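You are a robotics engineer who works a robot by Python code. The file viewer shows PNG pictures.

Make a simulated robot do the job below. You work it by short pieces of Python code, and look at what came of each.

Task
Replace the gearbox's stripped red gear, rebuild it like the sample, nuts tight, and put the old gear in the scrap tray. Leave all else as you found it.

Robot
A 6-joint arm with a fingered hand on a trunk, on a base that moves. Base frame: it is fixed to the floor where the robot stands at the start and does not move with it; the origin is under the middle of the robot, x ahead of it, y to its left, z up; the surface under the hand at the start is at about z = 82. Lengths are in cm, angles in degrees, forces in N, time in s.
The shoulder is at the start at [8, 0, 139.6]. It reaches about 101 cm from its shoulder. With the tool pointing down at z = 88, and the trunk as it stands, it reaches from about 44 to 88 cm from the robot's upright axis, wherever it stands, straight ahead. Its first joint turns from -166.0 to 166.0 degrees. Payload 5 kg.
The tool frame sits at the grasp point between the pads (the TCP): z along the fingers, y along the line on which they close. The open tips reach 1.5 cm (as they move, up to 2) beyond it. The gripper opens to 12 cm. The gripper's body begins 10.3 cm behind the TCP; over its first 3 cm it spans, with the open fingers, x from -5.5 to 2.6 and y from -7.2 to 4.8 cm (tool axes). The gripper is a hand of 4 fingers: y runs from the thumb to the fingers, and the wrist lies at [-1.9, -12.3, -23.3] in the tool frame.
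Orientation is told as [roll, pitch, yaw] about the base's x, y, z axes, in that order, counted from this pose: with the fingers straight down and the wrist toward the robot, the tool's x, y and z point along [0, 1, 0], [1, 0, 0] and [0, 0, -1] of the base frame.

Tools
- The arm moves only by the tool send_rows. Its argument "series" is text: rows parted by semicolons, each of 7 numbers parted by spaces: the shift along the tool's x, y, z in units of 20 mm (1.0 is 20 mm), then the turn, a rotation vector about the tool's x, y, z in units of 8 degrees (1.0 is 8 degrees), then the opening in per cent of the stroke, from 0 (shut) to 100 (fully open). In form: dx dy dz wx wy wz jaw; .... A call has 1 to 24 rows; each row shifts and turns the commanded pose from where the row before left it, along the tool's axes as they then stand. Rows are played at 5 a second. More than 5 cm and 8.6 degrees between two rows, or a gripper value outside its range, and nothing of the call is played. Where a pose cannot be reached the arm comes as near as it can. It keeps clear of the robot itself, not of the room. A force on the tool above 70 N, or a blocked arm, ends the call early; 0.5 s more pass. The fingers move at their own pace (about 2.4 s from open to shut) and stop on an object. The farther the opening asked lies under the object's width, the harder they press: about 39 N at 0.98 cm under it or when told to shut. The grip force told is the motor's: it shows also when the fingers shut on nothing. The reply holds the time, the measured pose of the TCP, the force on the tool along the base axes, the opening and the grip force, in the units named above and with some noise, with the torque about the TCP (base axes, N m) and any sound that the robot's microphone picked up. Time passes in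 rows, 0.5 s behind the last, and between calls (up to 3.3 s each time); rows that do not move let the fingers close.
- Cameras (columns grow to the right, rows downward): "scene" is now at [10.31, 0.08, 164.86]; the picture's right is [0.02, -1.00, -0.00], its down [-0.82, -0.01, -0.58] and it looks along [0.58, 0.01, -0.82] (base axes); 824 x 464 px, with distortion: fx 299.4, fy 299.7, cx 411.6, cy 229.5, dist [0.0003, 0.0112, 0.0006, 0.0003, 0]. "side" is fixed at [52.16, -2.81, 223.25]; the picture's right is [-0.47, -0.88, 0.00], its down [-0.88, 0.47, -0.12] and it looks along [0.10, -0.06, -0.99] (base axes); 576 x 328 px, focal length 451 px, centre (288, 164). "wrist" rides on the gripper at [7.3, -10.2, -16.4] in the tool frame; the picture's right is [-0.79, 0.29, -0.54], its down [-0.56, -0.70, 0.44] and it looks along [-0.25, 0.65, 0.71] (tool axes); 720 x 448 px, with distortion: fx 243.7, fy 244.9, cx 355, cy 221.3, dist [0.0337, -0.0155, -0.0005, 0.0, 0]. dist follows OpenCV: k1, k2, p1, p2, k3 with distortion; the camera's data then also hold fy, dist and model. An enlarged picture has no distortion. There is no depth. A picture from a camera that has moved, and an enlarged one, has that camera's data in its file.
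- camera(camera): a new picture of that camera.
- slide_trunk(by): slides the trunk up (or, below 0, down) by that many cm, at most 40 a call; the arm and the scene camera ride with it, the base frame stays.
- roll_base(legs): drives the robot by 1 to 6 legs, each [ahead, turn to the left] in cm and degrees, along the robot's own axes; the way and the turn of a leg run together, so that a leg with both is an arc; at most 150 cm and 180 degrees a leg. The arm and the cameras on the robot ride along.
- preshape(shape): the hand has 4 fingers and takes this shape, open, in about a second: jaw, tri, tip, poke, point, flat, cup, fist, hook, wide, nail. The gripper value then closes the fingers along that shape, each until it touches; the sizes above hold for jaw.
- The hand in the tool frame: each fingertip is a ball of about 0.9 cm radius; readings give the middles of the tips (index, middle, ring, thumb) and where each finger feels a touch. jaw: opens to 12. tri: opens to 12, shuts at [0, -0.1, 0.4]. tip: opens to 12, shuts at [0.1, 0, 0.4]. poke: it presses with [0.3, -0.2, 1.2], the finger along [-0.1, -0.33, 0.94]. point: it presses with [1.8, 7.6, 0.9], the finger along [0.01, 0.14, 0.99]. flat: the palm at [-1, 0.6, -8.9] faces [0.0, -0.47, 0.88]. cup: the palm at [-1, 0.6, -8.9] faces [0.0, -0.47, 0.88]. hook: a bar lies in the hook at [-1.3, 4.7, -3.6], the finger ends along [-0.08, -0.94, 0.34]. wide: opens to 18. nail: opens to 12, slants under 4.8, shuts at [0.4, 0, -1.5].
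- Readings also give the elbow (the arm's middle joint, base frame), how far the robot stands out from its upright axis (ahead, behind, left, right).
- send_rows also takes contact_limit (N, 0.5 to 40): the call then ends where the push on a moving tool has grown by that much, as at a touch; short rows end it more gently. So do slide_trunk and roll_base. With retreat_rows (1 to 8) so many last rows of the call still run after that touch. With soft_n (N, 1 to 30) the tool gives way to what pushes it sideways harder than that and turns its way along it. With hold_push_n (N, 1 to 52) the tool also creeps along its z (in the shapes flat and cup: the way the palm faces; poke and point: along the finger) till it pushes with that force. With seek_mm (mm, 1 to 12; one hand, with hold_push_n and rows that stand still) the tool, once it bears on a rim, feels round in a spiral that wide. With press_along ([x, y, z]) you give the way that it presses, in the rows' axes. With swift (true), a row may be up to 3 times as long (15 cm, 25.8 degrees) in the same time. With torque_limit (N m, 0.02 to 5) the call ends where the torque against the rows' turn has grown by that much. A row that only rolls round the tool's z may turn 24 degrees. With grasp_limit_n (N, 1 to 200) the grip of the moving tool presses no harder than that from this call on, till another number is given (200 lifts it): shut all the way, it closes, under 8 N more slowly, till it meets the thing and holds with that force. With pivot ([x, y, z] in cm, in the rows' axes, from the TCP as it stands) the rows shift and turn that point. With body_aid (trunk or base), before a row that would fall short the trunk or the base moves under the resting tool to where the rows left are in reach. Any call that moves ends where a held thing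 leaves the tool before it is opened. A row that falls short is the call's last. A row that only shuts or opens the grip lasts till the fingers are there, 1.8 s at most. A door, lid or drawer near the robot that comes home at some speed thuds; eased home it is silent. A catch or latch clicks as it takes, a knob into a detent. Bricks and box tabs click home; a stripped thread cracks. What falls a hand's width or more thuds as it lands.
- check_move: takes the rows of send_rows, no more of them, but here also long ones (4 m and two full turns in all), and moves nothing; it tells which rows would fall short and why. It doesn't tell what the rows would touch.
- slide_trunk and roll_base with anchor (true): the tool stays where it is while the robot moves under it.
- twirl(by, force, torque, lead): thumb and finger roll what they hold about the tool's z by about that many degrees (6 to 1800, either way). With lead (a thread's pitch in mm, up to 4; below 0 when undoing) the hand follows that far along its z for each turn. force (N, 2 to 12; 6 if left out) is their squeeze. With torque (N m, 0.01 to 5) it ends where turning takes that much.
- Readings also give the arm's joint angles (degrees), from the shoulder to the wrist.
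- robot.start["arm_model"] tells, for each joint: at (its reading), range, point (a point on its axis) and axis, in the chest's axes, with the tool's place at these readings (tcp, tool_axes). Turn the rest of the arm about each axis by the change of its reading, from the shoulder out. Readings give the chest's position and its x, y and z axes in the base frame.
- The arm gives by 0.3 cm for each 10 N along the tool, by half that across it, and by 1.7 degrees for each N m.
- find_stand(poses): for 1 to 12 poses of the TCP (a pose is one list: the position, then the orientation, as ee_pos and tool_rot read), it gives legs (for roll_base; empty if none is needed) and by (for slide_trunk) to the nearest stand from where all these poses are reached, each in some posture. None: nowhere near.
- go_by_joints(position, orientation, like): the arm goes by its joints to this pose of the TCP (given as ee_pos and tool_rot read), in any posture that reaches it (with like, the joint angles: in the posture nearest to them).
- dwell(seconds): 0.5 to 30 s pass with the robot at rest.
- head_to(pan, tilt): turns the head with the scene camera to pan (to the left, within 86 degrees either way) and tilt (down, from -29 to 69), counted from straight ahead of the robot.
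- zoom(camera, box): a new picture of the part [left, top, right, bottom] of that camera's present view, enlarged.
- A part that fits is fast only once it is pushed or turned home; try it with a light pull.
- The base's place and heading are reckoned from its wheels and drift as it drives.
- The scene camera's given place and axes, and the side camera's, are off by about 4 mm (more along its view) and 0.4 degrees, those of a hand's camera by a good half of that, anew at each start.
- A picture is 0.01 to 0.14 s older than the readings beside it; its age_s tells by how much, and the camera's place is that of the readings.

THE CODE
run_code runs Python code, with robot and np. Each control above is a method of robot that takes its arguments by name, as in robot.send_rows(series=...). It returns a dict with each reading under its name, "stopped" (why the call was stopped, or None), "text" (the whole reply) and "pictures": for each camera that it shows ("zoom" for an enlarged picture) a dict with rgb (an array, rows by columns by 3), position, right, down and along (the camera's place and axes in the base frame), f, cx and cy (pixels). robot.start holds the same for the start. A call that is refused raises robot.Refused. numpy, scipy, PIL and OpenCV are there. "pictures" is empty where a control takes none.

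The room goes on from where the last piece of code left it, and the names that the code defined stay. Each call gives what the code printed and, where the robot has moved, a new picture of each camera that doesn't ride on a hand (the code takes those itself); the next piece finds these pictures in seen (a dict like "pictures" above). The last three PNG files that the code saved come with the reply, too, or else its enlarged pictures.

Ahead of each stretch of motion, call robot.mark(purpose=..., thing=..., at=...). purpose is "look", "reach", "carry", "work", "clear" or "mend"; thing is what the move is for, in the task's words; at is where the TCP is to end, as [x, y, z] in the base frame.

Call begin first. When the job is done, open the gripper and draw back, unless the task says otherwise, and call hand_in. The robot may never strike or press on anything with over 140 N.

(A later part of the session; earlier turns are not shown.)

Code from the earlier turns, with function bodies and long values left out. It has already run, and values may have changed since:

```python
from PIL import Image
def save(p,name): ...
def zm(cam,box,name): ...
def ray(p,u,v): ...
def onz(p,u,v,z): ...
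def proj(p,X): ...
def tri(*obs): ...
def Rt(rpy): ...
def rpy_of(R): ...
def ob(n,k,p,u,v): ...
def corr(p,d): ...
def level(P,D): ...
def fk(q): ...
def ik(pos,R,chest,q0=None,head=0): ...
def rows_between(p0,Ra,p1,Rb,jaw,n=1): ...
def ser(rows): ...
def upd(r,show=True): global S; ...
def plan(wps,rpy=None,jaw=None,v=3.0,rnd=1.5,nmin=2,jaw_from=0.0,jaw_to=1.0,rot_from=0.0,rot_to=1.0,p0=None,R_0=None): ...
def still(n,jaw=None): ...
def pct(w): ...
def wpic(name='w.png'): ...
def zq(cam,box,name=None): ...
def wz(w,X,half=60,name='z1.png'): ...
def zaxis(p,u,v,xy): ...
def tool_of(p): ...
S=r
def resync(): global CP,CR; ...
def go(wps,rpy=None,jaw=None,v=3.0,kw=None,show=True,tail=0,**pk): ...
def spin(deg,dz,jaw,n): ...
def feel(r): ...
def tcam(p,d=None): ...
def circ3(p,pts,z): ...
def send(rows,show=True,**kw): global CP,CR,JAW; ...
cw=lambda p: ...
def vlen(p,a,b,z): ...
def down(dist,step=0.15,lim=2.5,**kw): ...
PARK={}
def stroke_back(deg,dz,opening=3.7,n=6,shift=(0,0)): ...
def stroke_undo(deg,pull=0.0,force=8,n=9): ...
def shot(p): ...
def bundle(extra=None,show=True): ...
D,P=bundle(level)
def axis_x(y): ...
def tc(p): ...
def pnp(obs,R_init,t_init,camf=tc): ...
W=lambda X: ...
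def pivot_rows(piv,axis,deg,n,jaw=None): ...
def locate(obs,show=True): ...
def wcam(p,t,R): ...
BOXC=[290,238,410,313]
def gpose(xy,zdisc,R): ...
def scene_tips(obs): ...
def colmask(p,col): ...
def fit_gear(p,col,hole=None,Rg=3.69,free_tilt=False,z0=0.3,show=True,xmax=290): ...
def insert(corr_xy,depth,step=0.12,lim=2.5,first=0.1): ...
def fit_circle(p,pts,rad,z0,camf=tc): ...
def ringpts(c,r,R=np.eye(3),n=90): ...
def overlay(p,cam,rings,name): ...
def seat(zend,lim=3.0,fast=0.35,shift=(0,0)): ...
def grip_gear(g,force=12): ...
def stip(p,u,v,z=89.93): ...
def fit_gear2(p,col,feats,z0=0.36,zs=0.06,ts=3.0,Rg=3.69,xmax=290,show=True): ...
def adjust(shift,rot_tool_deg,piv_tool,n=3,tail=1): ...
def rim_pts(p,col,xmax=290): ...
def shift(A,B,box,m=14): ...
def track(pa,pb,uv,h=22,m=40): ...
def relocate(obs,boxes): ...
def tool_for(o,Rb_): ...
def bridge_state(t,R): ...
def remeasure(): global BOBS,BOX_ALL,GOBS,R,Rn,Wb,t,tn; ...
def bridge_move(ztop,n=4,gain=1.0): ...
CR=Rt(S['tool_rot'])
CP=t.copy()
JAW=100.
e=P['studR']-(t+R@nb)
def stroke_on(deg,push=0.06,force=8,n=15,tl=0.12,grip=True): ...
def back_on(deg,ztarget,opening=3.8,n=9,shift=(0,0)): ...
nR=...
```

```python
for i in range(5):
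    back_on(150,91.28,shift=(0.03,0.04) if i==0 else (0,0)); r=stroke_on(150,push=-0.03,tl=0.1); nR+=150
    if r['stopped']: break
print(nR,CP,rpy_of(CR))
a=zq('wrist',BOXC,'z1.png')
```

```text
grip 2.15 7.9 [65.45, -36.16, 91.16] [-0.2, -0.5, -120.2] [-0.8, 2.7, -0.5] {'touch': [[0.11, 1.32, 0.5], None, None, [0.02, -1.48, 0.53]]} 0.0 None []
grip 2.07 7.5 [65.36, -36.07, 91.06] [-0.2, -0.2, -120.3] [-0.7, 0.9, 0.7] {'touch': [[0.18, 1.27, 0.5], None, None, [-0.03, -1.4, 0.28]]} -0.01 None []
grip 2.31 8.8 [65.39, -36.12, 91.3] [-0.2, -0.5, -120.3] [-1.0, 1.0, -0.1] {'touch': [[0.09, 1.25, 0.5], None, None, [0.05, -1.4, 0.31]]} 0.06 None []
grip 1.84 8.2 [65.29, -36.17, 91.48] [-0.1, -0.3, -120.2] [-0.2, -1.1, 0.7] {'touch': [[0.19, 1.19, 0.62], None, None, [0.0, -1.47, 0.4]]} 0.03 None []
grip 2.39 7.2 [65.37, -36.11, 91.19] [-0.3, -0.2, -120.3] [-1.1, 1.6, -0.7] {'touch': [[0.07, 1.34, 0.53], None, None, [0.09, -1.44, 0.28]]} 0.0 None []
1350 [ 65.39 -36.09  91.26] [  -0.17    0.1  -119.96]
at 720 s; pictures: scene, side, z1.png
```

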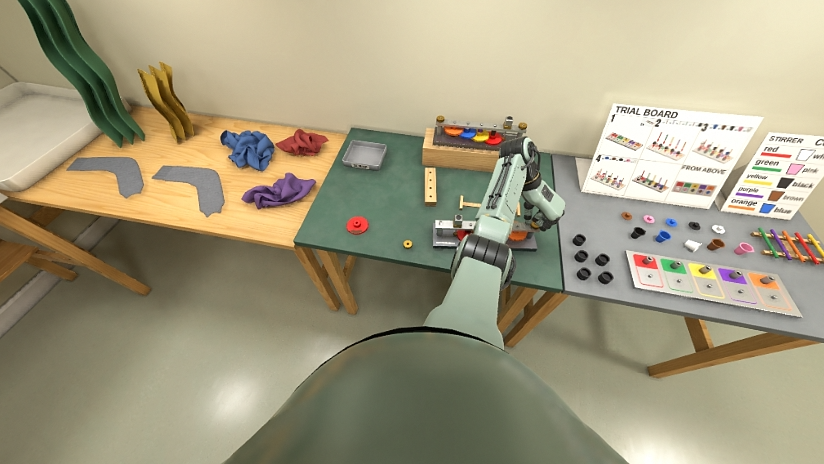

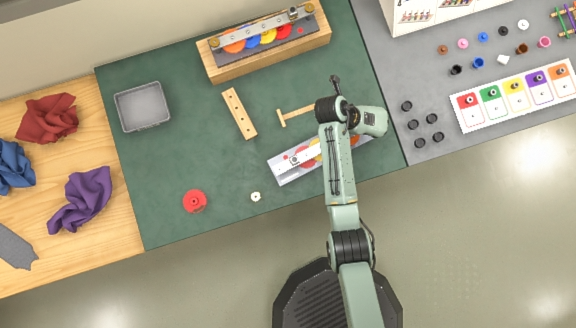

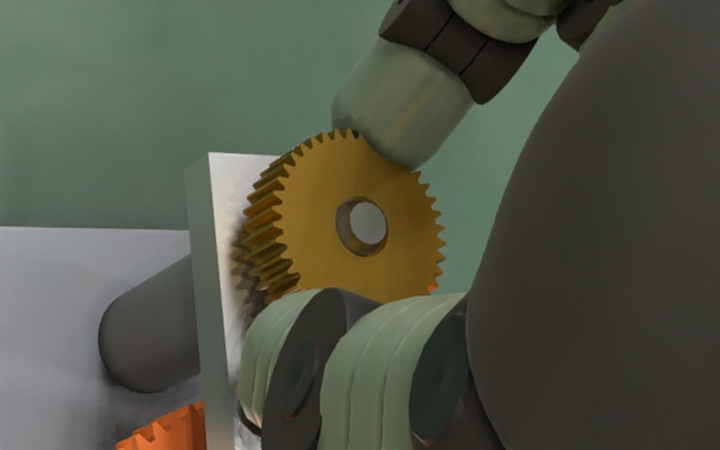

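```python
send(still(1,pct(3.8)),show=False)
rows=spin(-150,0,pct(3.8),9)
for k in (-3,-2,-1): rows[k][2]=0.28/3/2
send(rows,show=False); print(CP,rpy_of(CR),S['ee_pos'])
r=stroke_on(75,push=0.0,force=12,n=14,tl=0.14); a=zq('wrist',BOXC,'z1.png')
if not r['stopped']:
    back_on(75,CP[2]+0.02,n=5); r=stroke_on(75,push=0.0,force=12,n=14,tl=0.14); a=zq('wrist',BOXC,'z2.png')
print(r['text'])
```

```text
[ 65.38 -36.09  90.98] [ 0.2   0.   30.04] [65.45, -36.08, 90.92]
grip 2.22 12.3 [65.46, -36.06, 90.88] [-0.1, 0.0, -45.4] [2.1, -0.7, -0.6] {'touch': [[0.21, 1.36, 0.66], None, None, [-0.06, -1.47, 0.51]]} 0.08 None []
grip 1.99 12.7 [65.5, -36.2, 91.0] [-0.4, 0.2, -45.3] [1.9, 0.3, 0.4] {'touch': [[0.08, 1.31, 0.63], None, None, [0.0, -1.69, 0.59]]} 0.1 None []
time_s: 736.0
ee_pos: [65.5, -36.2, 91.0]
tool_rot: [-0.4, 0.2, -45.3]
contact_force: [1.9, 0.3, 0.4]
torque: [-0.03, -0.02, 0.1]
grip_width: 1.99
finger_force: 12.7
shape: tip
fingertips: [[0.25, 1.88, 0.48], [-1.12, -0.18, -6.98], [-3.31, -0.5, -7.85], [-0.08, -2.04, 0.29]]
touch: [[0.08, 1.31, 0.63], -, -, [0.0, -1.69, 0.59]]
joint angles: [31.2, 28.0, 0.0, 83.7, -8.9, -76.0, 13.3]
elbow: [27.47, -11.83, 105.56]
joints allow a turn about the tool's z of: [90.0, -100.0]
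trunk travel left (down, up): [-67.5, 16.5]
robot x, y, heading: [0.12, -0.13, 0.2]
stands out: [70.7, 29.6, 33.8, 43.0]
chest position: [0.21, -0.01, 139.58]
chest axes: [[1.0, 0.0, -0.0005], [0.0, 1.0, 0.0], [0.0005, 0.0, 1.0]]
head pan, tilt: [0.9, 54.8]
at 736 s; pictures: scene, side, z1.png, z2.png
```

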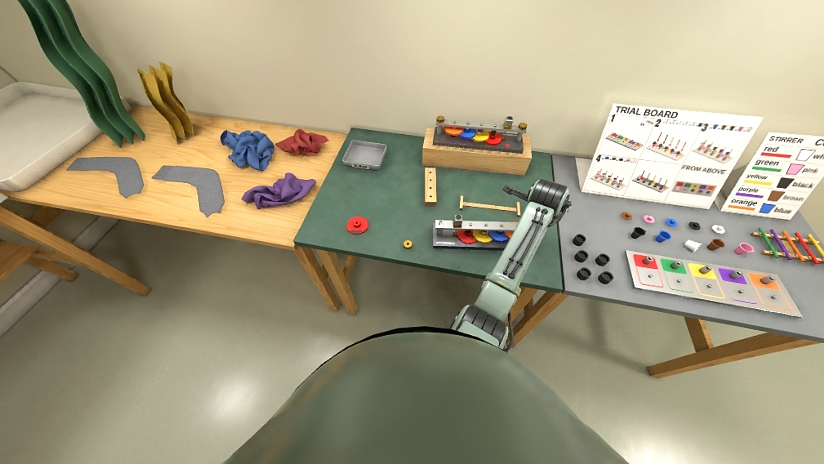

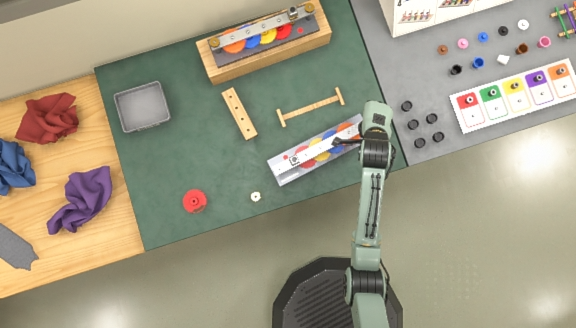

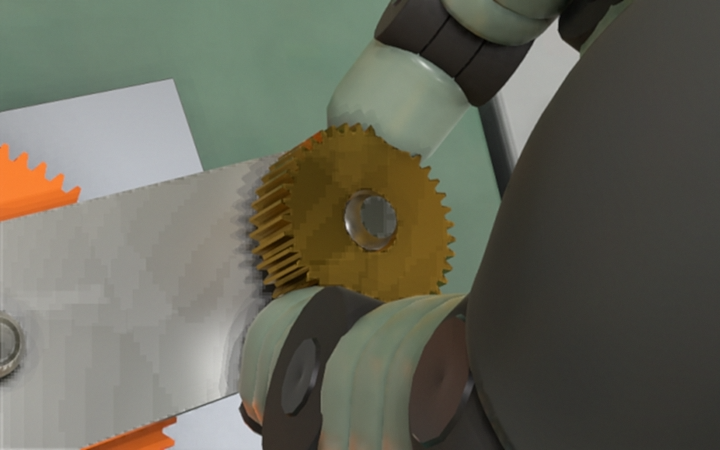

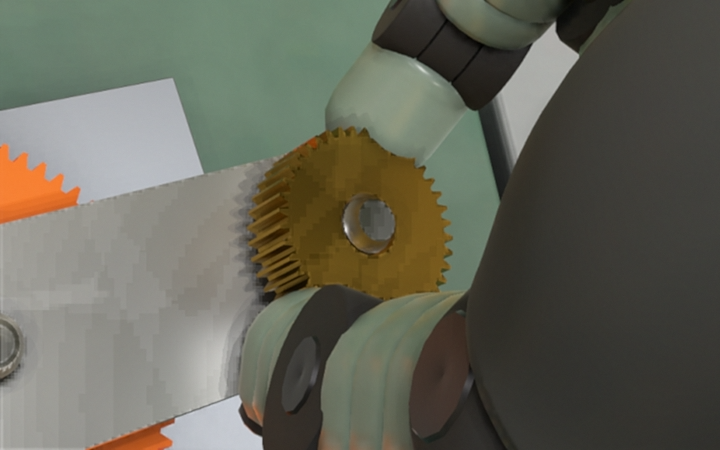

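```python
from scipy.ndimage import map_coordinates
def nut_phase(p,z=0.1,uv0=(370,222)):
    im=np.asarray(p['rgb']).astype(float); gold=(im[...,0]-im[...,2])/(im.sum(2)+30)
    c=tc(p); c0=onz(c,*uv0,z); best=None
    th=np.radians(np.r_[np.arange(150,232,0.5)])
    for dx in np.arange(-0.16,0.161,0.02):
        for dy in np.arange(-0.16,0.161,0.04):
            uv=proj(c,c0+np.c_[dx+1.35*np.cos(th),dy+1.35*np.sin(th),0*th]); s=map_coordinates(gold,[uv[:,1],uv[:,0]],order=1)
            h=np.mean((s-s.mean())*np.hanning(len(s))*np.exp(-1j*40*th))
            if best is None or abs(h)>abs(best[0]): best=(h,dx,dy)
    return round(float(np.degrees(-np.angle(best[0]))/40),2),round(abs(best[0]),3),np.round(c0[:2]+best[1:],2)
back_on(75,CP[2]-0.05,n=5)
send(still(1,0)+still(1,0),show=False,grasp_limit_n=22)
pics=[zq('wrist',BOXC)]; print('start',S['grip_width'],S['finger_force'],S['torque'])
for k in range(3):
    r=send(spin(4,0,0,2)+still(2,0),show=False,torque_limit=0.3); pics.append(zq('wrist',BOXC))
    print(r['tool_rot'][2],r['torque'],r['finger_force'],r['grip_width'],r['contact_force'],r['stopped'],r['fingertips'][0],r['fingertips'][3])
    if r['stopped']: break
Image.fromarray(np.hstack([np.asarray(p['rgb']).astype(np.uint8)[100:330,240:470] for p in pics])).resize((230*len(pics)*3//2,345)).save('o.png')
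for p in pics: print(nut_phase(p))
```

```text
start 2.21 21.8 [0.02, -0.02, -0.04]
25.7 [0.0, -0.02, -0.05] 22.1 2.13 [0.0, 0.1, 0.8] None [0.36, 1.94, 0.47] [0.01, -1.93, 0.33]
21.9 [0.0, -0.03, 0.06] 22.0 2.14 [-2.2, 0.0, 0.7] None [0.25, 1.89, 0.52] [0.01, -1.93, 0.33]
17.7 [0.02, -0.02, 0.01] 21.7 2.16 [-0.8, -1.9, -0.5] None [0.25, 1.89, 0.52] [0.01, -1.93, 0.33]
(2.86, np.float64(0.024), array([ 0.03, -0.01]))
(-1.23, np.float64(0.02), array([ 0.05, -0.01]))
(-4.07, np.float64(0.026), array([ 0.09, -0.01]))
(-3.53, np.float64(0.026), array([ 0.09, -0.01]))
at 743 s; pictures: scene, side, o.png
```

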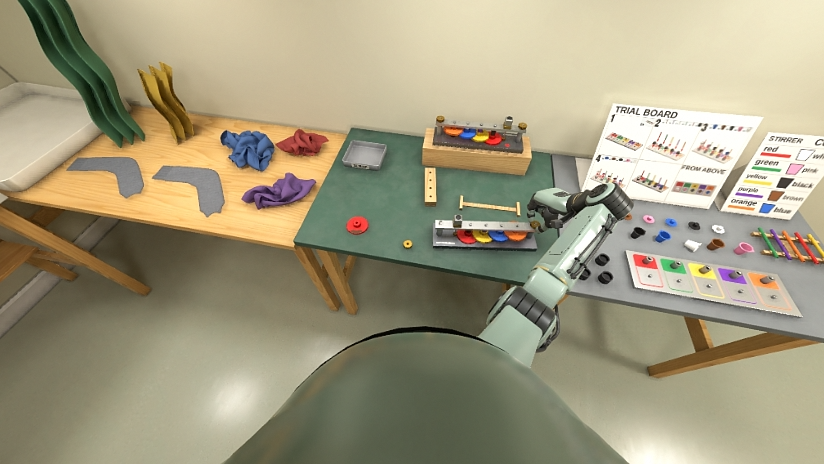

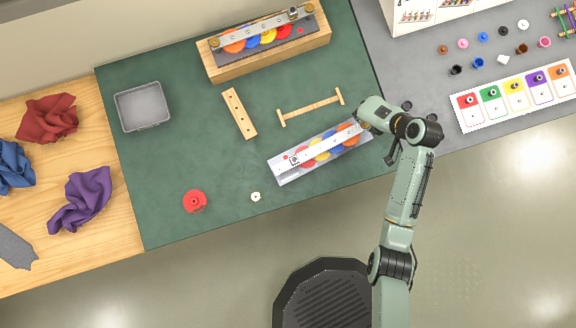

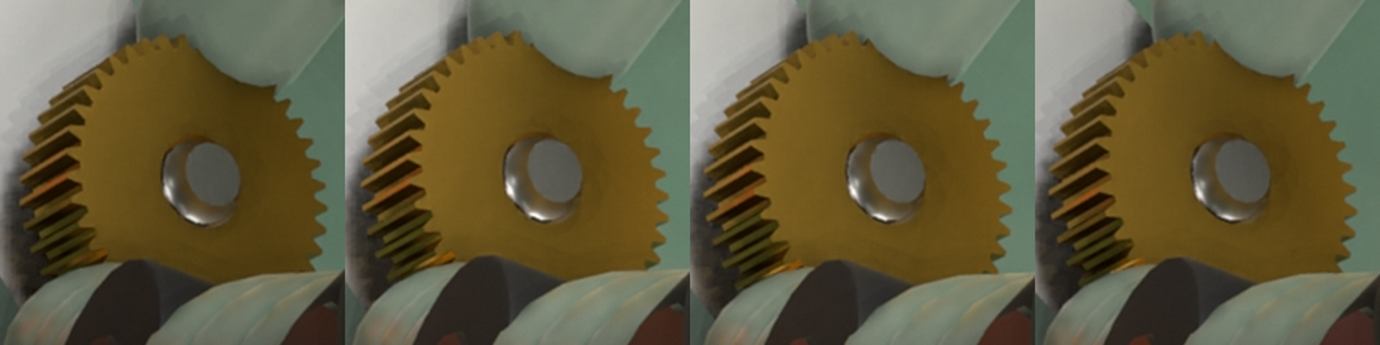

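```python
import inspect
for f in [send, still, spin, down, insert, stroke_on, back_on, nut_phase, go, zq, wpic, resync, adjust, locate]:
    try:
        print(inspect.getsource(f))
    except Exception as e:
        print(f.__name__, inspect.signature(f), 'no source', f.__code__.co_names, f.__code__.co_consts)
print(S['text'])
print(CP, rpy_of(CR), JAW)
p=zq('wrist',BOXC,'w1')
```

```text
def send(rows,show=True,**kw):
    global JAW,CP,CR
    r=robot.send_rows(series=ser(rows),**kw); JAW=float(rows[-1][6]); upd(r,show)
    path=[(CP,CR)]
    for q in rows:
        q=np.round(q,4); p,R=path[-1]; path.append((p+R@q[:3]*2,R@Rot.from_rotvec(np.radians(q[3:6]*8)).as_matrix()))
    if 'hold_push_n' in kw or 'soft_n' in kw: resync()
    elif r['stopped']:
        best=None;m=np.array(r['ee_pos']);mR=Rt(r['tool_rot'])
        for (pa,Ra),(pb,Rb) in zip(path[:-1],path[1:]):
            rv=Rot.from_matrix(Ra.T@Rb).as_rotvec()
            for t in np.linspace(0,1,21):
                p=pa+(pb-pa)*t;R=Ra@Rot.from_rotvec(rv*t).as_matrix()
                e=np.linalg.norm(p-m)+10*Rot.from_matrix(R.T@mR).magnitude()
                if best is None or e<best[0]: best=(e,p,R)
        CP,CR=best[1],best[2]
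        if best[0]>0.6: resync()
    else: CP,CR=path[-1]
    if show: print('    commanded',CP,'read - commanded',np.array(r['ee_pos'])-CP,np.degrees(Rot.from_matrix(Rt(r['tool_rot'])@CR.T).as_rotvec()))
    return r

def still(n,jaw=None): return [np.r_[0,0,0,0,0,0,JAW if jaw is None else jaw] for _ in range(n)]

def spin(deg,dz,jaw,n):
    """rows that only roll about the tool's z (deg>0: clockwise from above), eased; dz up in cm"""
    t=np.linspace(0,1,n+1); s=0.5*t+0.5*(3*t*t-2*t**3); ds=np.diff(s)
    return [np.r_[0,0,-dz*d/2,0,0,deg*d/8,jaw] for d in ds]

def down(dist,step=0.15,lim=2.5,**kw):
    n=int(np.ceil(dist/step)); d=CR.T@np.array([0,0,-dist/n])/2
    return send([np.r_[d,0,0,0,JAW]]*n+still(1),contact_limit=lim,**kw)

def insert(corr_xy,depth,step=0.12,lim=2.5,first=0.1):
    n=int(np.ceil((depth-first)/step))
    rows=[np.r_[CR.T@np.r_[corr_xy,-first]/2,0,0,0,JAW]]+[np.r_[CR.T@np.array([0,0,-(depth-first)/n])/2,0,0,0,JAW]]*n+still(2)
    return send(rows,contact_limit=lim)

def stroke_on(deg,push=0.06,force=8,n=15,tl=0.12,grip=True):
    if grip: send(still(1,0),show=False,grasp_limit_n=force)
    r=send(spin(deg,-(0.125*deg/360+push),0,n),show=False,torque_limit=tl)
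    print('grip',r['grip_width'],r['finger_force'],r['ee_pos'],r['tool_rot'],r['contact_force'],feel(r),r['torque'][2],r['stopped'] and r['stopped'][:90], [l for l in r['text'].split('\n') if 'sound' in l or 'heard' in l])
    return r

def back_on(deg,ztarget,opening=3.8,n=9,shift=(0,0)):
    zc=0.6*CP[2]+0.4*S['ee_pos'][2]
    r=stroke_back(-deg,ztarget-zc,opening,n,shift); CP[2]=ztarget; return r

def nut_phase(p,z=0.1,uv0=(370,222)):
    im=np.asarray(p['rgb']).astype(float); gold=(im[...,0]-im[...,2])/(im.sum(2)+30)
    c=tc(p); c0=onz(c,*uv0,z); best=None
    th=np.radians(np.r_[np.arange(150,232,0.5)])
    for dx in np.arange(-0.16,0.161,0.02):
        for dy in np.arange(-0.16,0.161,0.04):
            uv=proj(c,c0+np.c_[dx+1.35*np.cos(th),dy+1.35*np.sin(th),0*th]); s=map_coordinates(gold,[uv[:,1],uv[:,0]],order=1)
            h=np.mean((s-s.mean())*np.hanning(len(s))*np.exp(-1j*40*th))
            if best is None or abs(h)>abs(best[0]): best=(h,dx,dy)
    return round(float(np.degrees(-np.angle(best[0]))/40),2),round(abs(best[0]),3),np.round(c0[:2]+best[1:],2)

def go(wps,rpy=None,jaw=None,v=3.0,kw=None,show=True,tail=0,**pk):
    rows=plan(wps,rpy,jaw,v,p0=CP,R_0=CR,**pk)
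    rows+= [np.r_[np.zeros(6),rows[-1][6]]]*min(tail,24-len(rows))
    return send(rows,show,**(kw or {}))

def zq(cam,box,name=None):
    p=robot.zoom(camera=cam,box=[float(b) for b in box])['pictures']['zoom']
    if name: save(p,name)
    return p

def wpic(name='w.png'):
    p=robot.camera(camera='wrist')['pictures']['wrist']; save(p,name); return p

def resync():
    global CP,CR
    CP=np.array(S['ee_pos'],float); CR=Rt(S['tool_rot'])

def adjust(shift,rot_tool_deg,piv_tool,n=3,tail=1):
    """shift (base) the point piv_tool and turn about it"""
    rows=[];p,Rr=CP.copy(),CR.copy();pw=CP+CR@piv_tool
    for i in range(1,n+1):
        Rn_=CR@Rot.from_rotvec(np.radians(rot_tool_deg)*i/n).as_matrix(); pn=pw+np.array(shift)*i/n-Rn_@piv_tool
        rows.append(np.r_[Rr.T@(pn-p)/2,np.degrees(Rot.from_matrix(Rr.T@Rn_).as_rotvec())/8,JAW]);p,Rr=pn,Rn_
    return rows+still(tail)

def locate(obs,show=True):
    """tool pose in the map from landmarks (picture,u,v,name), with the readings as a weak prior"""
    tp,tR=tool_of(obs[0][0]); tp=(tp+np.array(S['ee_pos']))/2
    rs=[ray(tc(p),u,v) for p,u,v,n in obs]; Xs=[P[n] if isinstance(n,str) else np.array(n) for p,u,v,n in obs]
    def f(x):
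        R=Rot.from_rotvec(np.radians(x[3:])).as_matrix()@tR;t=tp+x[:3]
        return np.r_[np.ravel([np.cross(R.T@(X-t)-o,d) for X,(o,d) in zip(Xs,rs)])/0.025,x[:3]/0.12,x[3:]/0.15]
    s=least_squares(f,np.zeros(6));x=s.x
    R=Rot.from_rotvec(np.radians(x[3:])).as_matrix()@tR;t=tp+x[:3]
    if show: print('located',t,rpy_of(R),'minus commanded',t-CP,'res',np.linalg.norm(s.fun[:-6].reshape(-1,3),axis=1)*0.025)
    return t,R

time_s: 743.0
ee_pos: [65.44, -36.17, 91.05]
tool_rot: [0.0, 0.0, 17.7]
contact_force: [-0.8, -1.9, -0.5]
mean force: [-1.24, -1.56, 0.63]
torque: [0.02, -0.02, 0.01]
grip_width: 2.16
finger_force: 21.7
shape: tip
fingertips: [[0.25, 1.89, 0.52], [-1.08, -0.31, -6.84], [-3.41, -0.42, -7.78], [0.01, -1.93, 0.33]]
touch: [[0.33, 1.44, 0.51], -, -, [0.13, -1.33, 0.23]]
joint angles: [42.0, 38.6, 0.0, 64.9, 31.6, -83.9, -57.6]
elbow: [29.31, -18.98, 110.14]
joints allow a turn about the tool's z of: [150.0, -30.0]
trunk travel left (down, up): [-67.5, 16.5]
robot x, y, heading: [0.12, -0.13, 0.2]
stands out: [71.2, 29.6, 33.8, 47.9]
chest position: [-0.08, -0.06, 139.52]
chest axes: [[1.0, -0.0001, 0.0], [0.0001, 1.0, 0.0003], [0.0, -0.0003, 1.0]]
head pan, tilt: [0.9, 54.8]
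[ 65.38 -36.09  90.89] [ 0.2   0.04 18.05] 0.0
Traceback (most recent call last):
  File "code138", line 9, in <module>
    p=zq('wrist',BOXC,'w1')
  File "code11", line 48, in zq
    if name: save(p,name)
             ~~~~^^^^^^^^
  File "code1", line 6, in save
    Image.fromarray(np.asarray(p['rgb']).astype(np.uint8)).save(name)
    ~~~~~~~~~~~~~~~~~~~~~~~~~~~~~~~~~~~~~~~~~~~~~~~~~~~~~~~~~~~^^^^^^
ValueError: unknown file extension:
at 743 s; pictures: 649_zoom.png
```

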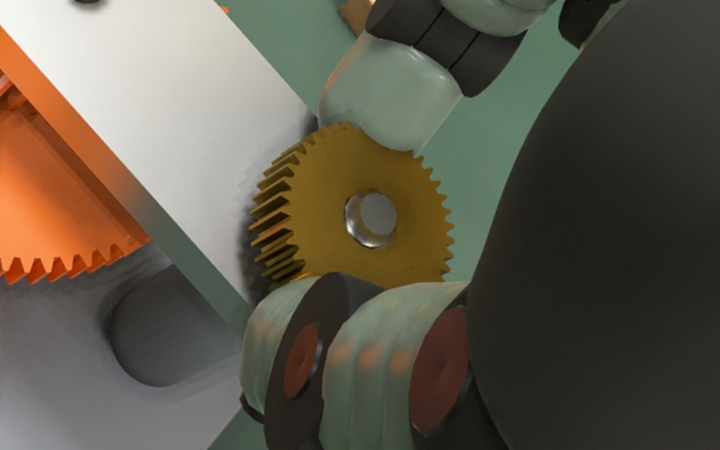

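```python
ps=robot.camera(camera='scene')['pictures']['scene']; save(ps,'s.png')
pd=robot.camera(camera='side')['pictures']['side']; save(pd,'d.png')
pw=wpic('w.png')
print(nut_phase(p if 'rgb' in p else pw))
```

```text
(-3.53, np.float64(0.026), array([ 0.09, -0.01]))
at 743 s; pictures: s.png, d.png, w.png
```

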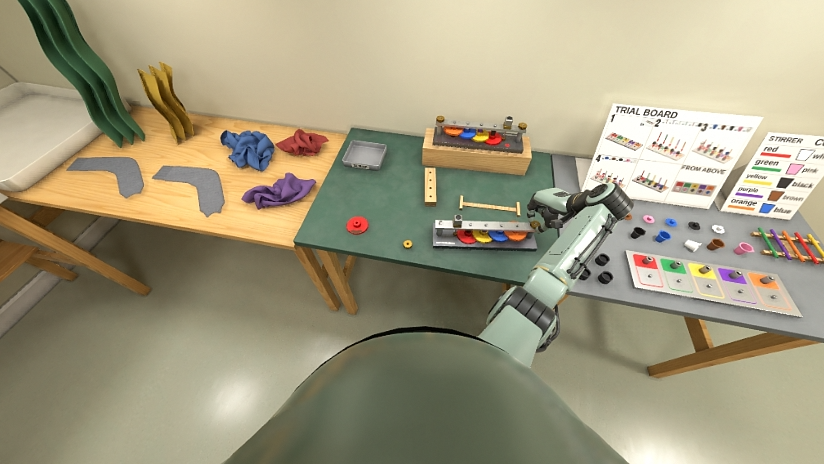

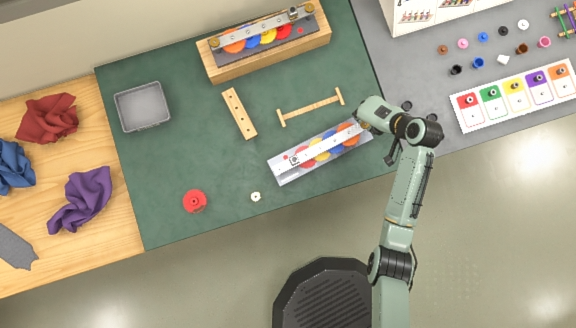

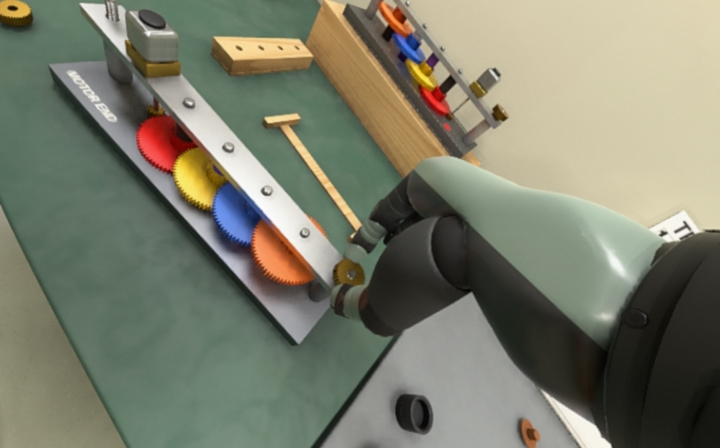

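```python
robot.mark(purpose='work',thing='tighten the right nut',at=[65.38,-36.09,90.87])
rows=[np.r_[0,0,0.0015/2*1,0,0,3.5/8,0] for _ in range(14)]+still(3,0)
r=send(rows,torque_limit=0.2)
p=zq('wrist',BOXC,'w1.png'); print(nut_phase(p))
```

```text
time_s 746.7 | ee_pos [65.46, -36.12, 91.02] | tool_rot [0.1, 0.1, -30.4] | contact_force [0.0, 1.1, -0.4] | torque [0.04, 0.01, 0.34] | grip_width 2.19 | finger_force 22.2 | stopped stopped in row 15: the torque grew by the amount asked; the commanded pose is now the measured one
    touch: [[0.14, 1.31, 0.35], -, -, [0.22, -1.38, 0.21]] / joints allow a turn about the tool's z of: [100.0, -80.0] / stopped in row 15: the torque grew by the amount asked; the commanded pose is now the measured one
    commanded [ 65.38 -36.09  90.87] read - commanded [ 0.08 -0.03  0.15] [-0.04 -0.07  0.02]
(-3.0, np.float64(0.022), array([ 0.07, -0.01]))
at 747 s; pictures: scene, side, w1.png
```

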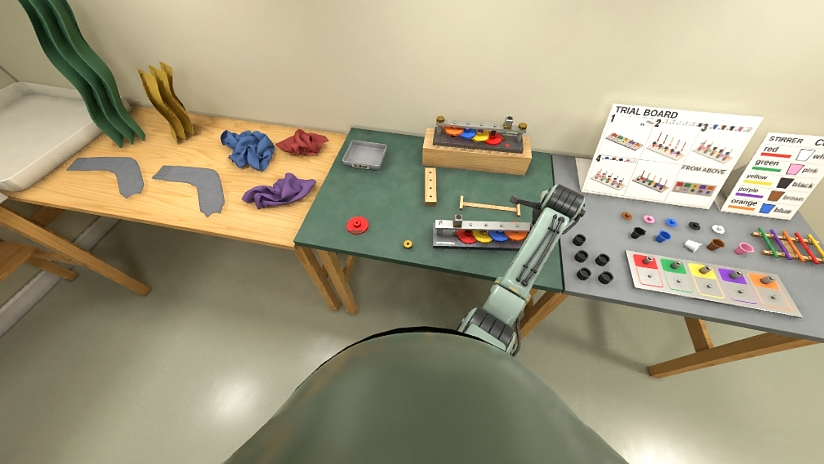

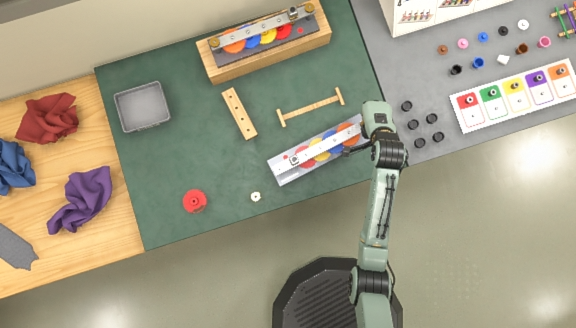

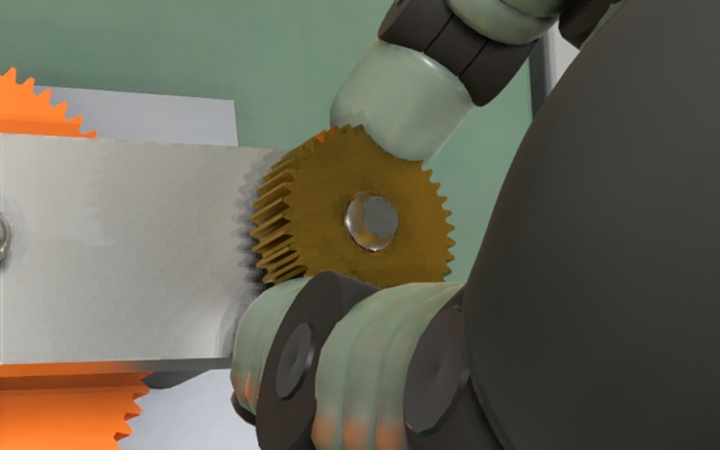

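```python
print(PARK, pct(4.0))
robot.mark(purpose='clear',thing='right nut',at=[65.38,-36.09,93.5])
rows=still(1,pct(4.0))
r=send(rows,show=True)
p=zq('wrist',BOXC,'w1.png')
robot.mark(purpose='reach',thing='left nut',at=[62.3,3.0,85.4])
r=go([(65.38,-36.09,97.2),(62.3,1.0,97.2),(62.3,3.0,92),(62.3,3.0,85.4)],rpy=(0,0,0),jaw=pct(4.2),v=4.2,rnd=3.0,rot_from=0.1,rot_to=0.8,tail=1)
p2=zq('wrist',BOXC,'w2.png'); pw=wpic('w.png')
```

```text
{'nutR': (array([ 56.5 , -38.5 ,  83.56]), 0), 'nutL': (array([62.3,  3. , 83.6]), 0), 4: array([79.5 , 13.  , 84.26]), 3: array([79.3 ,  3.6 , 84.21]), 2: array([70.5 ,  1.2 , 84.26]), 1: array([69.5 , 20.5 , 84.29])} 33.33333333333333
time_s 748.3 | ee_pos [65.44, -36.08, 90.94] | tool_rot [0.0, 0.0, -31.1] | contact_force [-0.1, 0.2, 0.1] | torque [0.0, -0.01, -0.01] | grip_width 4.16 | finger_force 0.2 | stopped None
    mean force: [-0.06, 0.48, -0.09] / joints allow a turn about the tool's z of: [100.0, -80.0]
    commanded [ 65.38 -36.09  90.87] read - commanded [0.06 0.01 0.07] [-0.17 -0.1  -0.68]
time_s 752.9 | ee_pos [62.61, 3.03, 85.28] | tool_rot [-0.1, -0.2, -0.6] | contact_force [0.6, 0.9, -0.4] | torque [0.01, -0.03, 0.0] | grip_width 4.19 | finger_force 0.0 | stopped None
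    joints allow a turn about the tool's z of: [100.0, -130.0]
    commanded [62.3  3.  85.4] read - commanded [ 0.31  0.03 -0.12] [-0.1 -0.2 -0.6]
at 753 s; pictures: scene, side, w1.png, w2.png, w.png
```

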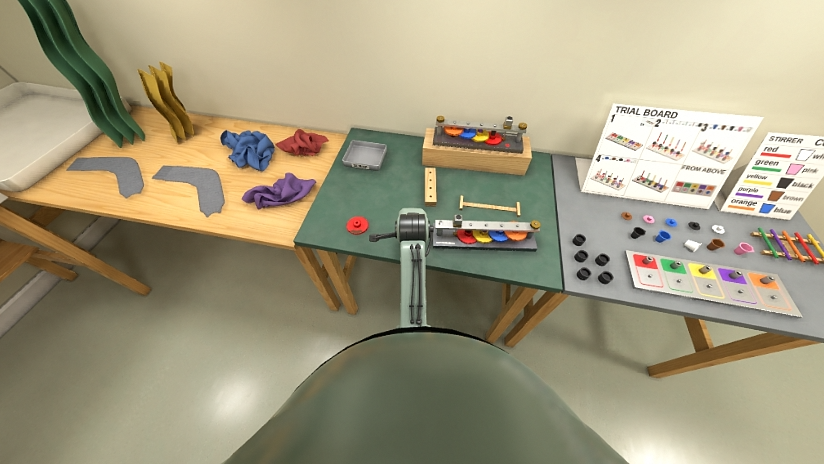

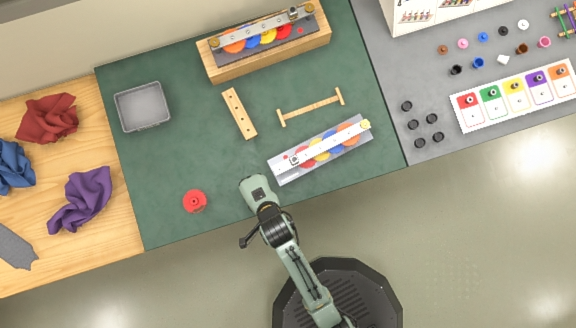

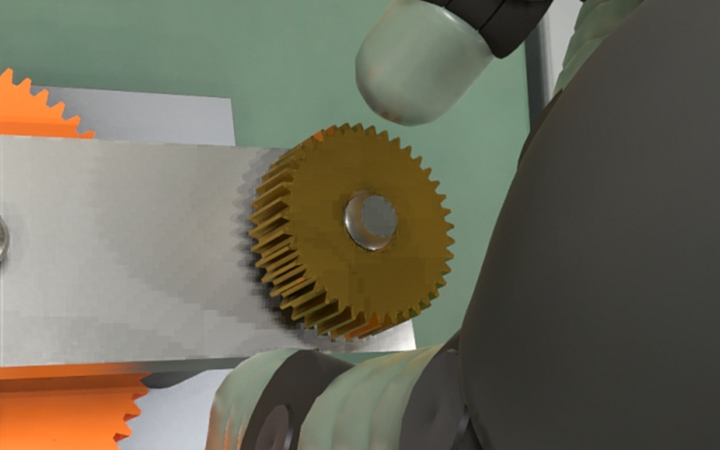

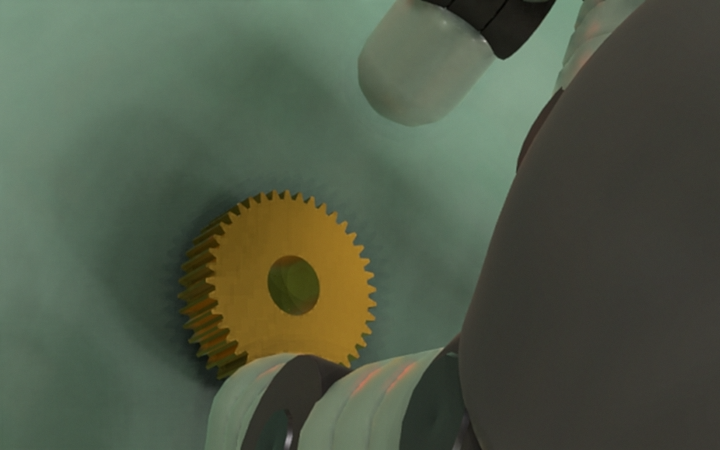

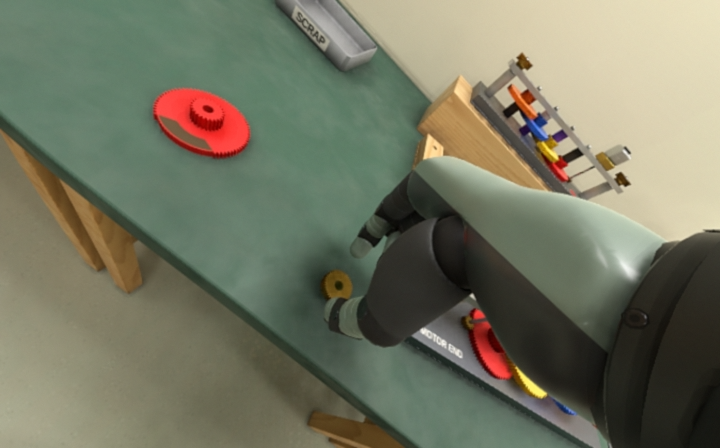

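```python
c=tc(p2)
for z in (1.8,1.95,2.1):
    q=onz(c,294,285.5,z); a=onz(c,376,290,z); b=onz(c,287,190,z)
    print(z,q,np.linalg.norm(a-q),np.linalg.norm(b-q))
c1=tc(p); 
for z in (0.1,0.2): 
    q=onz(c1,369,221,z); print(q,np.linalg.norm(onz(c1,454,230,z)-q),np.linalg.norm(onz(c1,360,123,z)-q))
print(onz(p2,294,285.5,83.35), tool_of(p2)[0])
```

```text
1.8 [ 0.12 -0.7   1.8 ] 1.4106173842400513 1.421369789209486
1.95 [ 0.06 -0.62  1.95] 1.422180652212432 1.433021197978513
2.1 [-0.01 -0.55  2.1 ] 1.4337439201848117 1.4446726067475373
[ 0.09 -0.16  0.1 ] 1.4470518478821688 1.4324271503949007
[ 0.05 -0.1   0.2 ] 1.455769717862353 1.4410569128125392
[62.1   3.09 83.35] [62.69  3.11 85.24]
at 753 s; pictures: none, as the robot has not moved
```

```python
robot.mark(purpose='reach',thing='left nut',at=[62.0,3.0,83.55])
r=go([(62.0,3.0,84.7),(62.0,3.0,83.55)],rpy=(0,0,0),jaw=pct(3.9),v=0.55,rnd=0.5,tail=2,kw=dict(contact_limit=4))
p2=zq('wrist',BOXC,'w2.png')
```

```text
time_s 754.6 | ee_pos [62.2, 2.98, 83.63] | tool_rot [-0.1, -0.2, -0.6] | contact_force [0.1, -0.4, 0.0] | torque [0.0, -0.01, 0.01] | grip_width 3.93 | finger_force 0.0 | stopped None
    mean force: [-0.51, -0.24, -0.01] / joints allow a turn about the tool's z of: [100.0, -170.0]
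    commanded [62.    3.   83.55] read - commanded [ 0.2  -0.02  0.08] [-0.1 -0.2 -0.6]
at 755 s; pictures: scene, side, w2.png
```

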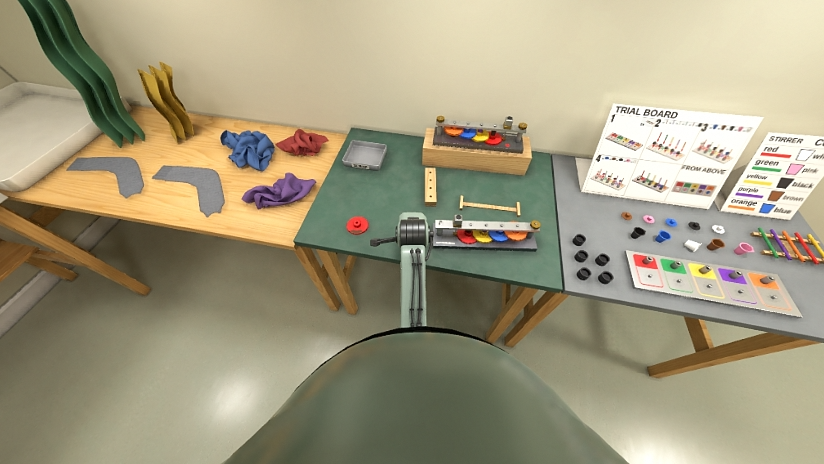

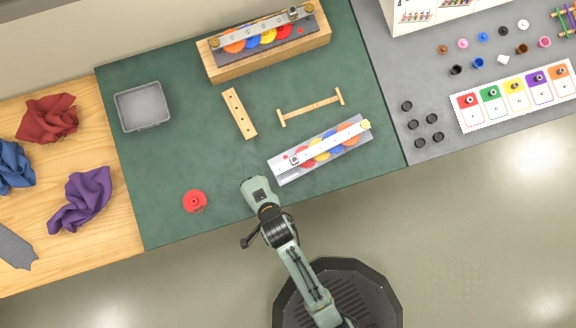

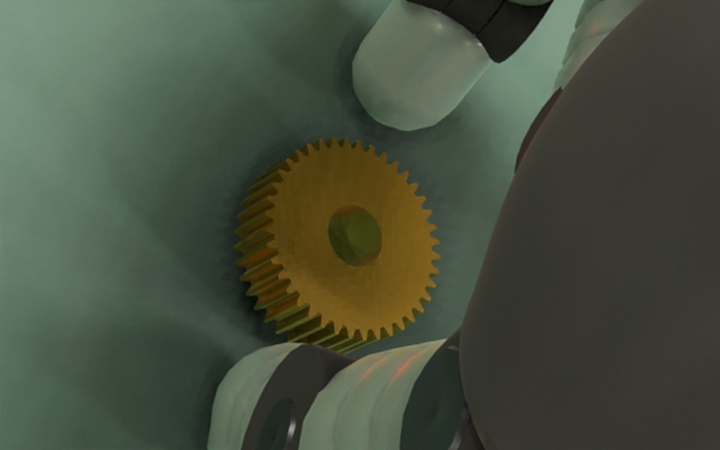

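```python
c=tc(p2)
for z in (0.25,0.35,0.45):
    q=onz(c,355.5,236,z); print(z,q,np.linalg.norm(onz(c,441,241,z)-q),np.linalg.norm(onz(c,346,138,z)-q))
```

```text
0.25 [ 0.14 -0.39  0.25] 1.4509009750408013 1.4197753480387587
0.35 [ 0.1  -0.33  0.35] 1.4595637500845065 1.4282522838629341
0.45 [ 0.05 -0.27  0.45] 1.4682265251282085 1.4367292196871113
at 755 s; pictures: none, as the robot has not moved
```

```python
robot.mark(purpose='reach',thing='left nut',at=[61.8,3.05,83.47])
rows=[np.r_[CR.T@np.array([-0.1,0.025,-0.04])/2,0,0,0,pct(3.7)],np.r_[CR.T@np.array([-0.1,0.025,-0.04])/2,0,0,0,pct(3.5)]]+still(1,0)+still(1,0)
r=send(rows,grasp_limit_n=9)
p2=zq('wrist',BOXC,'w2.png')
```

```text
time_s 756.0 | ee_pos [62.35, 2.94, 83.65] | tool_rot [-0.1, -0.4, -0.7] | contact_force [1.0, -0.1, 3.0] | torque [0.02, -0.05, -0.03] | grip_width 2.08 | finger_force 8.9 | stopped None
    mean force: [0.94, -0.07, 3.59] / touch: [[0.2, 1.8, 1.02], -, -, [0.21, -1.61, 0.56]] / joints allow a turn about the tool's z of: [100.0, -170.0]
    commanded [61.8   3.05 83.47] read - commanded [ 0.55 -0.11  0.18] [-0.1 -0.4 -0.7]
at 756 s; pictures: scene, side, w2.png
```

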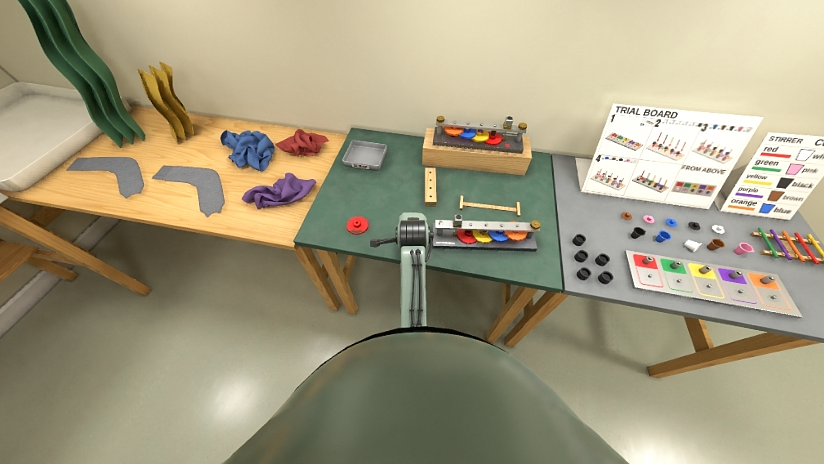

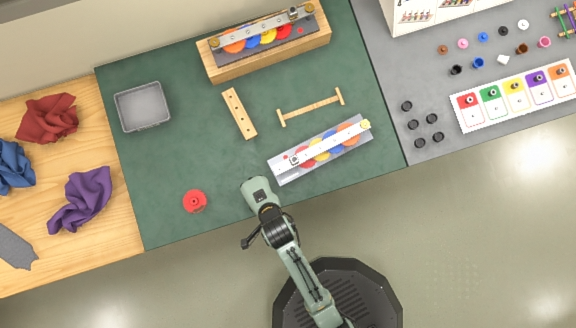

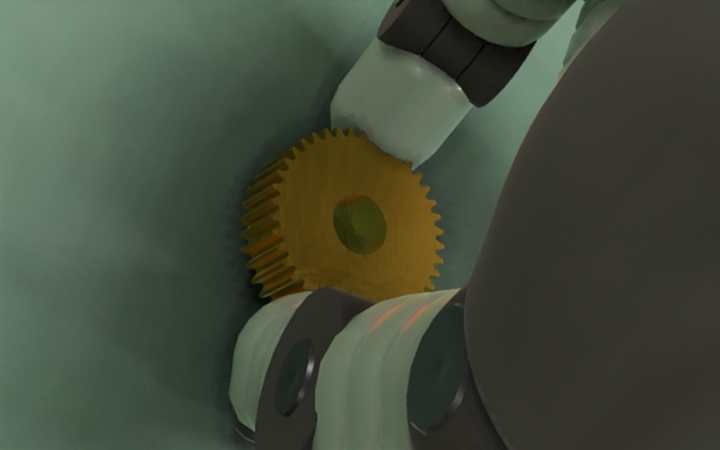

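```python
robot.mark(purpose='carry',thing='left nut',at=[65.85,-7.12,93.2])
r=go([(61.9,3.0,94.6),(65.85,-7.12,94.6),(65.85,-7.12,93.2)],rpy=(0,0,48),jaw=0,v=2.2,rnd=3.0,rot_from=0.1,rot_to=0.85,tail=2)
pn=zq('wrist',BOXC,'w2.png'); pw=wpic('w.png')
print({k:v for k,v in P.items()})
```

```text
time_s 759.6 | ee_pos [66.26, -7.11, 93.21] | tool_rot [-0.3, -0.1, 47.5] | contact_force [0.3, 0.6, -0.5] | torque [-0.03, -0.03, 0.01] | grip_width 2.08 | finger_force 9.2 | stopped None
    mean force: [-0.19, -0.05, -0.45] / touch: [[0.02, 1.3, 0.46], -, -, [0.1, -1.38, 0.38]] / joints allow a turn about the tool's z of: [140.0, -50.0]
    commanded [65.85 -7.12 93.2 ] read - commanded [0.41 0.01 0.01] [-0.13 -0.29 -0.5 ]
{'baseBL': array([70.28, -5.2 , 83.83]), 'baseFL': array([61.35, -5.02, 83.83]), 'baseFR': array([ 60.9 , -37.94,  83.84]), 'h1': array([93.54, -4.52, 84.54]), 'h2': array([89.53, -4.51, 84.55]), 'h3': array([85.54, -4.5 , 84.52]), 'h4': array([81.52, -4.48, 84.54]), 'motor': array([ 65.68, -12.25,  93.33]), 'new': array([70.26, 11.05, 83.93]), 'rLbl': array([ 83.38, -15.7 ,  83.15]), 'rLfr': array([ 77.35, -15.82,  83.22]), 'rRbr': array([ 80.69, -36.46,  83.2 ]), 'rRfr': array([ 74.8 , -35.67,  83.16]), 's1': array([ 65.63, -16.42,  89.93]), 's2': array([ 65.56, -21.22,  89.92]), 's3': array([ 65.48, -26.02,  89.93]), 's4': array([ 65.43, -30.83,  89.93]), 'studL': array([65.78, -7.05, 91.06]), 'studR': array([ 65.36, -36.05,  91.04])}
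at 760 s; pictures: scene, side, w2.png, w.png
```

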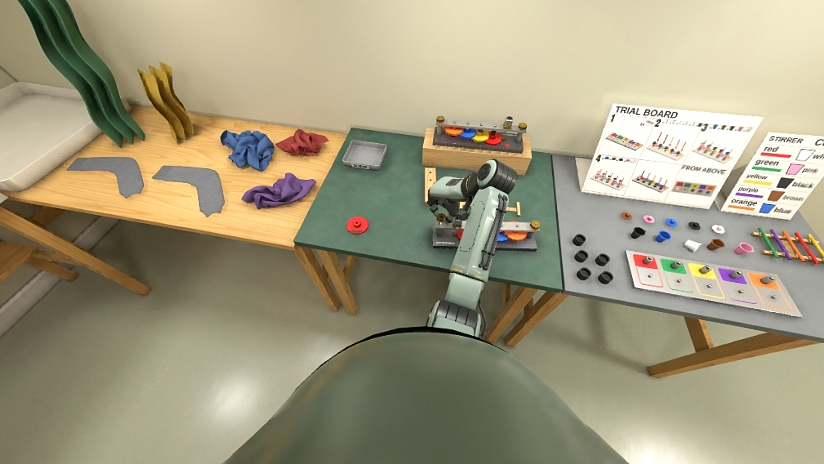

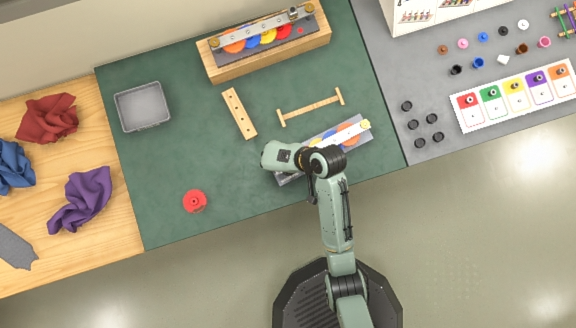

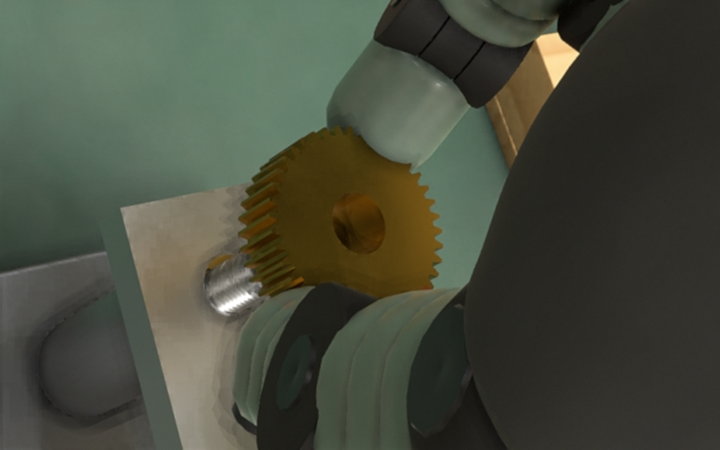

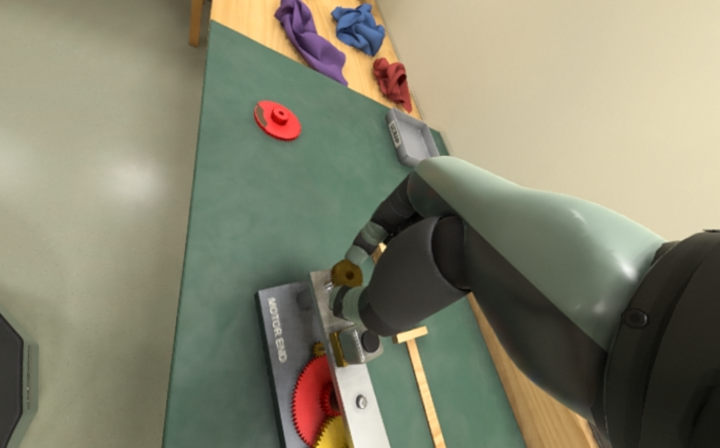

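```python
pa=zq('wrist',[240,255,360,330],'a.png'); pb=zq('wrist',[300,365,420,440],'b.png')
c=tc(pn)
for z in (0.2,0.3,0.4):
    q=onz(c,358.5,224,z); print(z,q,np.linalg.norm(onz(c,444,232,z)-q),np.linalg.norm(onz(c,339,126,z)-q))
for z in (3.65,3.75,3.85): print(onz(c,231,287,z))
```

```text
0.2 [ 0.18 -0.23  0.2 ] 1.451316678050036 1.4223334904149636
0.3 [ 0.14 -0.17  0.3 ] 1.4600078810226411 1.430851127707286
0.4 [ 0.1  -0.11  0.4 ] 1.4686990839952423 1.4393687649996068
[ 0.35 -0.32  3.65]
[ 0.31 -0.27  3.75]
[ 0.28 -0.22  3.85]
at 760 s; pictures: a.png, b.png
```

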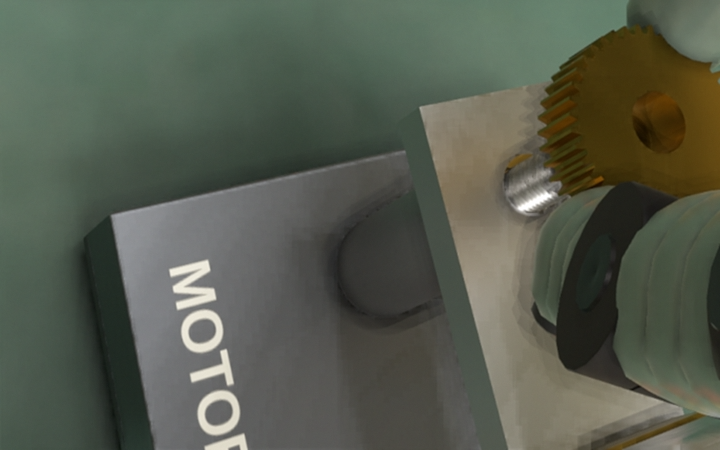

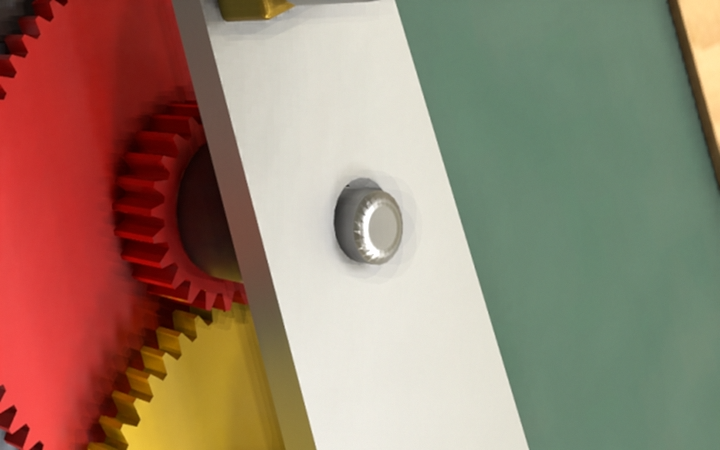

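```python
t,R=locate([(pb,384,226,'s1'),(pa,111,214,'baseFL'),(pn,228,291,[65.78,-7.05,89.46])])
print('stud tip in tool',R.T@(P['studL']-t))
t2,R2=locate([(pb,384,226,'s1'),(pa,111,214,'baseFL')])
print('stud tip in tool',R2.T@(P['studL']-t2))
nb=np.array([0.14,-0.17,1.65])
print('nut bottom',t+R@nb, 'corr',P['studL']-(t+R@nb))
# draw the predicted stud and nut
im=Image.fromarray(np.asarray(pn['rgb']).astype(np.uint8)).resize((1440,900),Image.LANCZOS)
from PIL import ImageDraw
d=ImageDraw.Draw(im); th=np.linspace(0,2*np.pi,60)
for z,col in ((89.46,'cyan'),(91.06,'blue')):
    X=np.c_[65.78+0.4*np.cos(th),-7.05+0.4*np.sin(th),z+0*th]
    uv=proj(tc(pn),(X-t)@R); d.line([tuple(2*x) for x in uv],fill=col)
for z,rr,col in ((0.3,1.44,'red'),(1.65,1.44,'magenta'),(0.3,0.43,'red'),(1.65,0.43,'magenta')):
    X=np.c_[0.14+rr*np.cos(th),-0.17+rr*np.sin(th),z+0*th]
    uv=proj(tc(pn),X); d.line([tuple(2*x) for x in uv],fill=col)
im.crop((300,150,1000,750)).resize((1050,900),Image.LANCZOS).save('o.png')
```

```text
located [66.24 -7.04 93.16] [-0.32 -0.16 47.29] minus commanded [ 0.39  0.08 -0.04] res [0.03 0.02 0.04]
stud tip in tool [ 0.34 -0.32  2.1 ]
located [66.24 -7.06 93.11] [-0.29 -0.19 47.31] minus commanded [ 0.39  0.06 -0.09] res [0.01 0.01]
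stud tip in tool [ 0.36 -0.31  2.05]
nut bottom [66.03 -7.07 91.51] corr [-0.25  0.03 -0.45]
at 760 s; pictures: o.png
```

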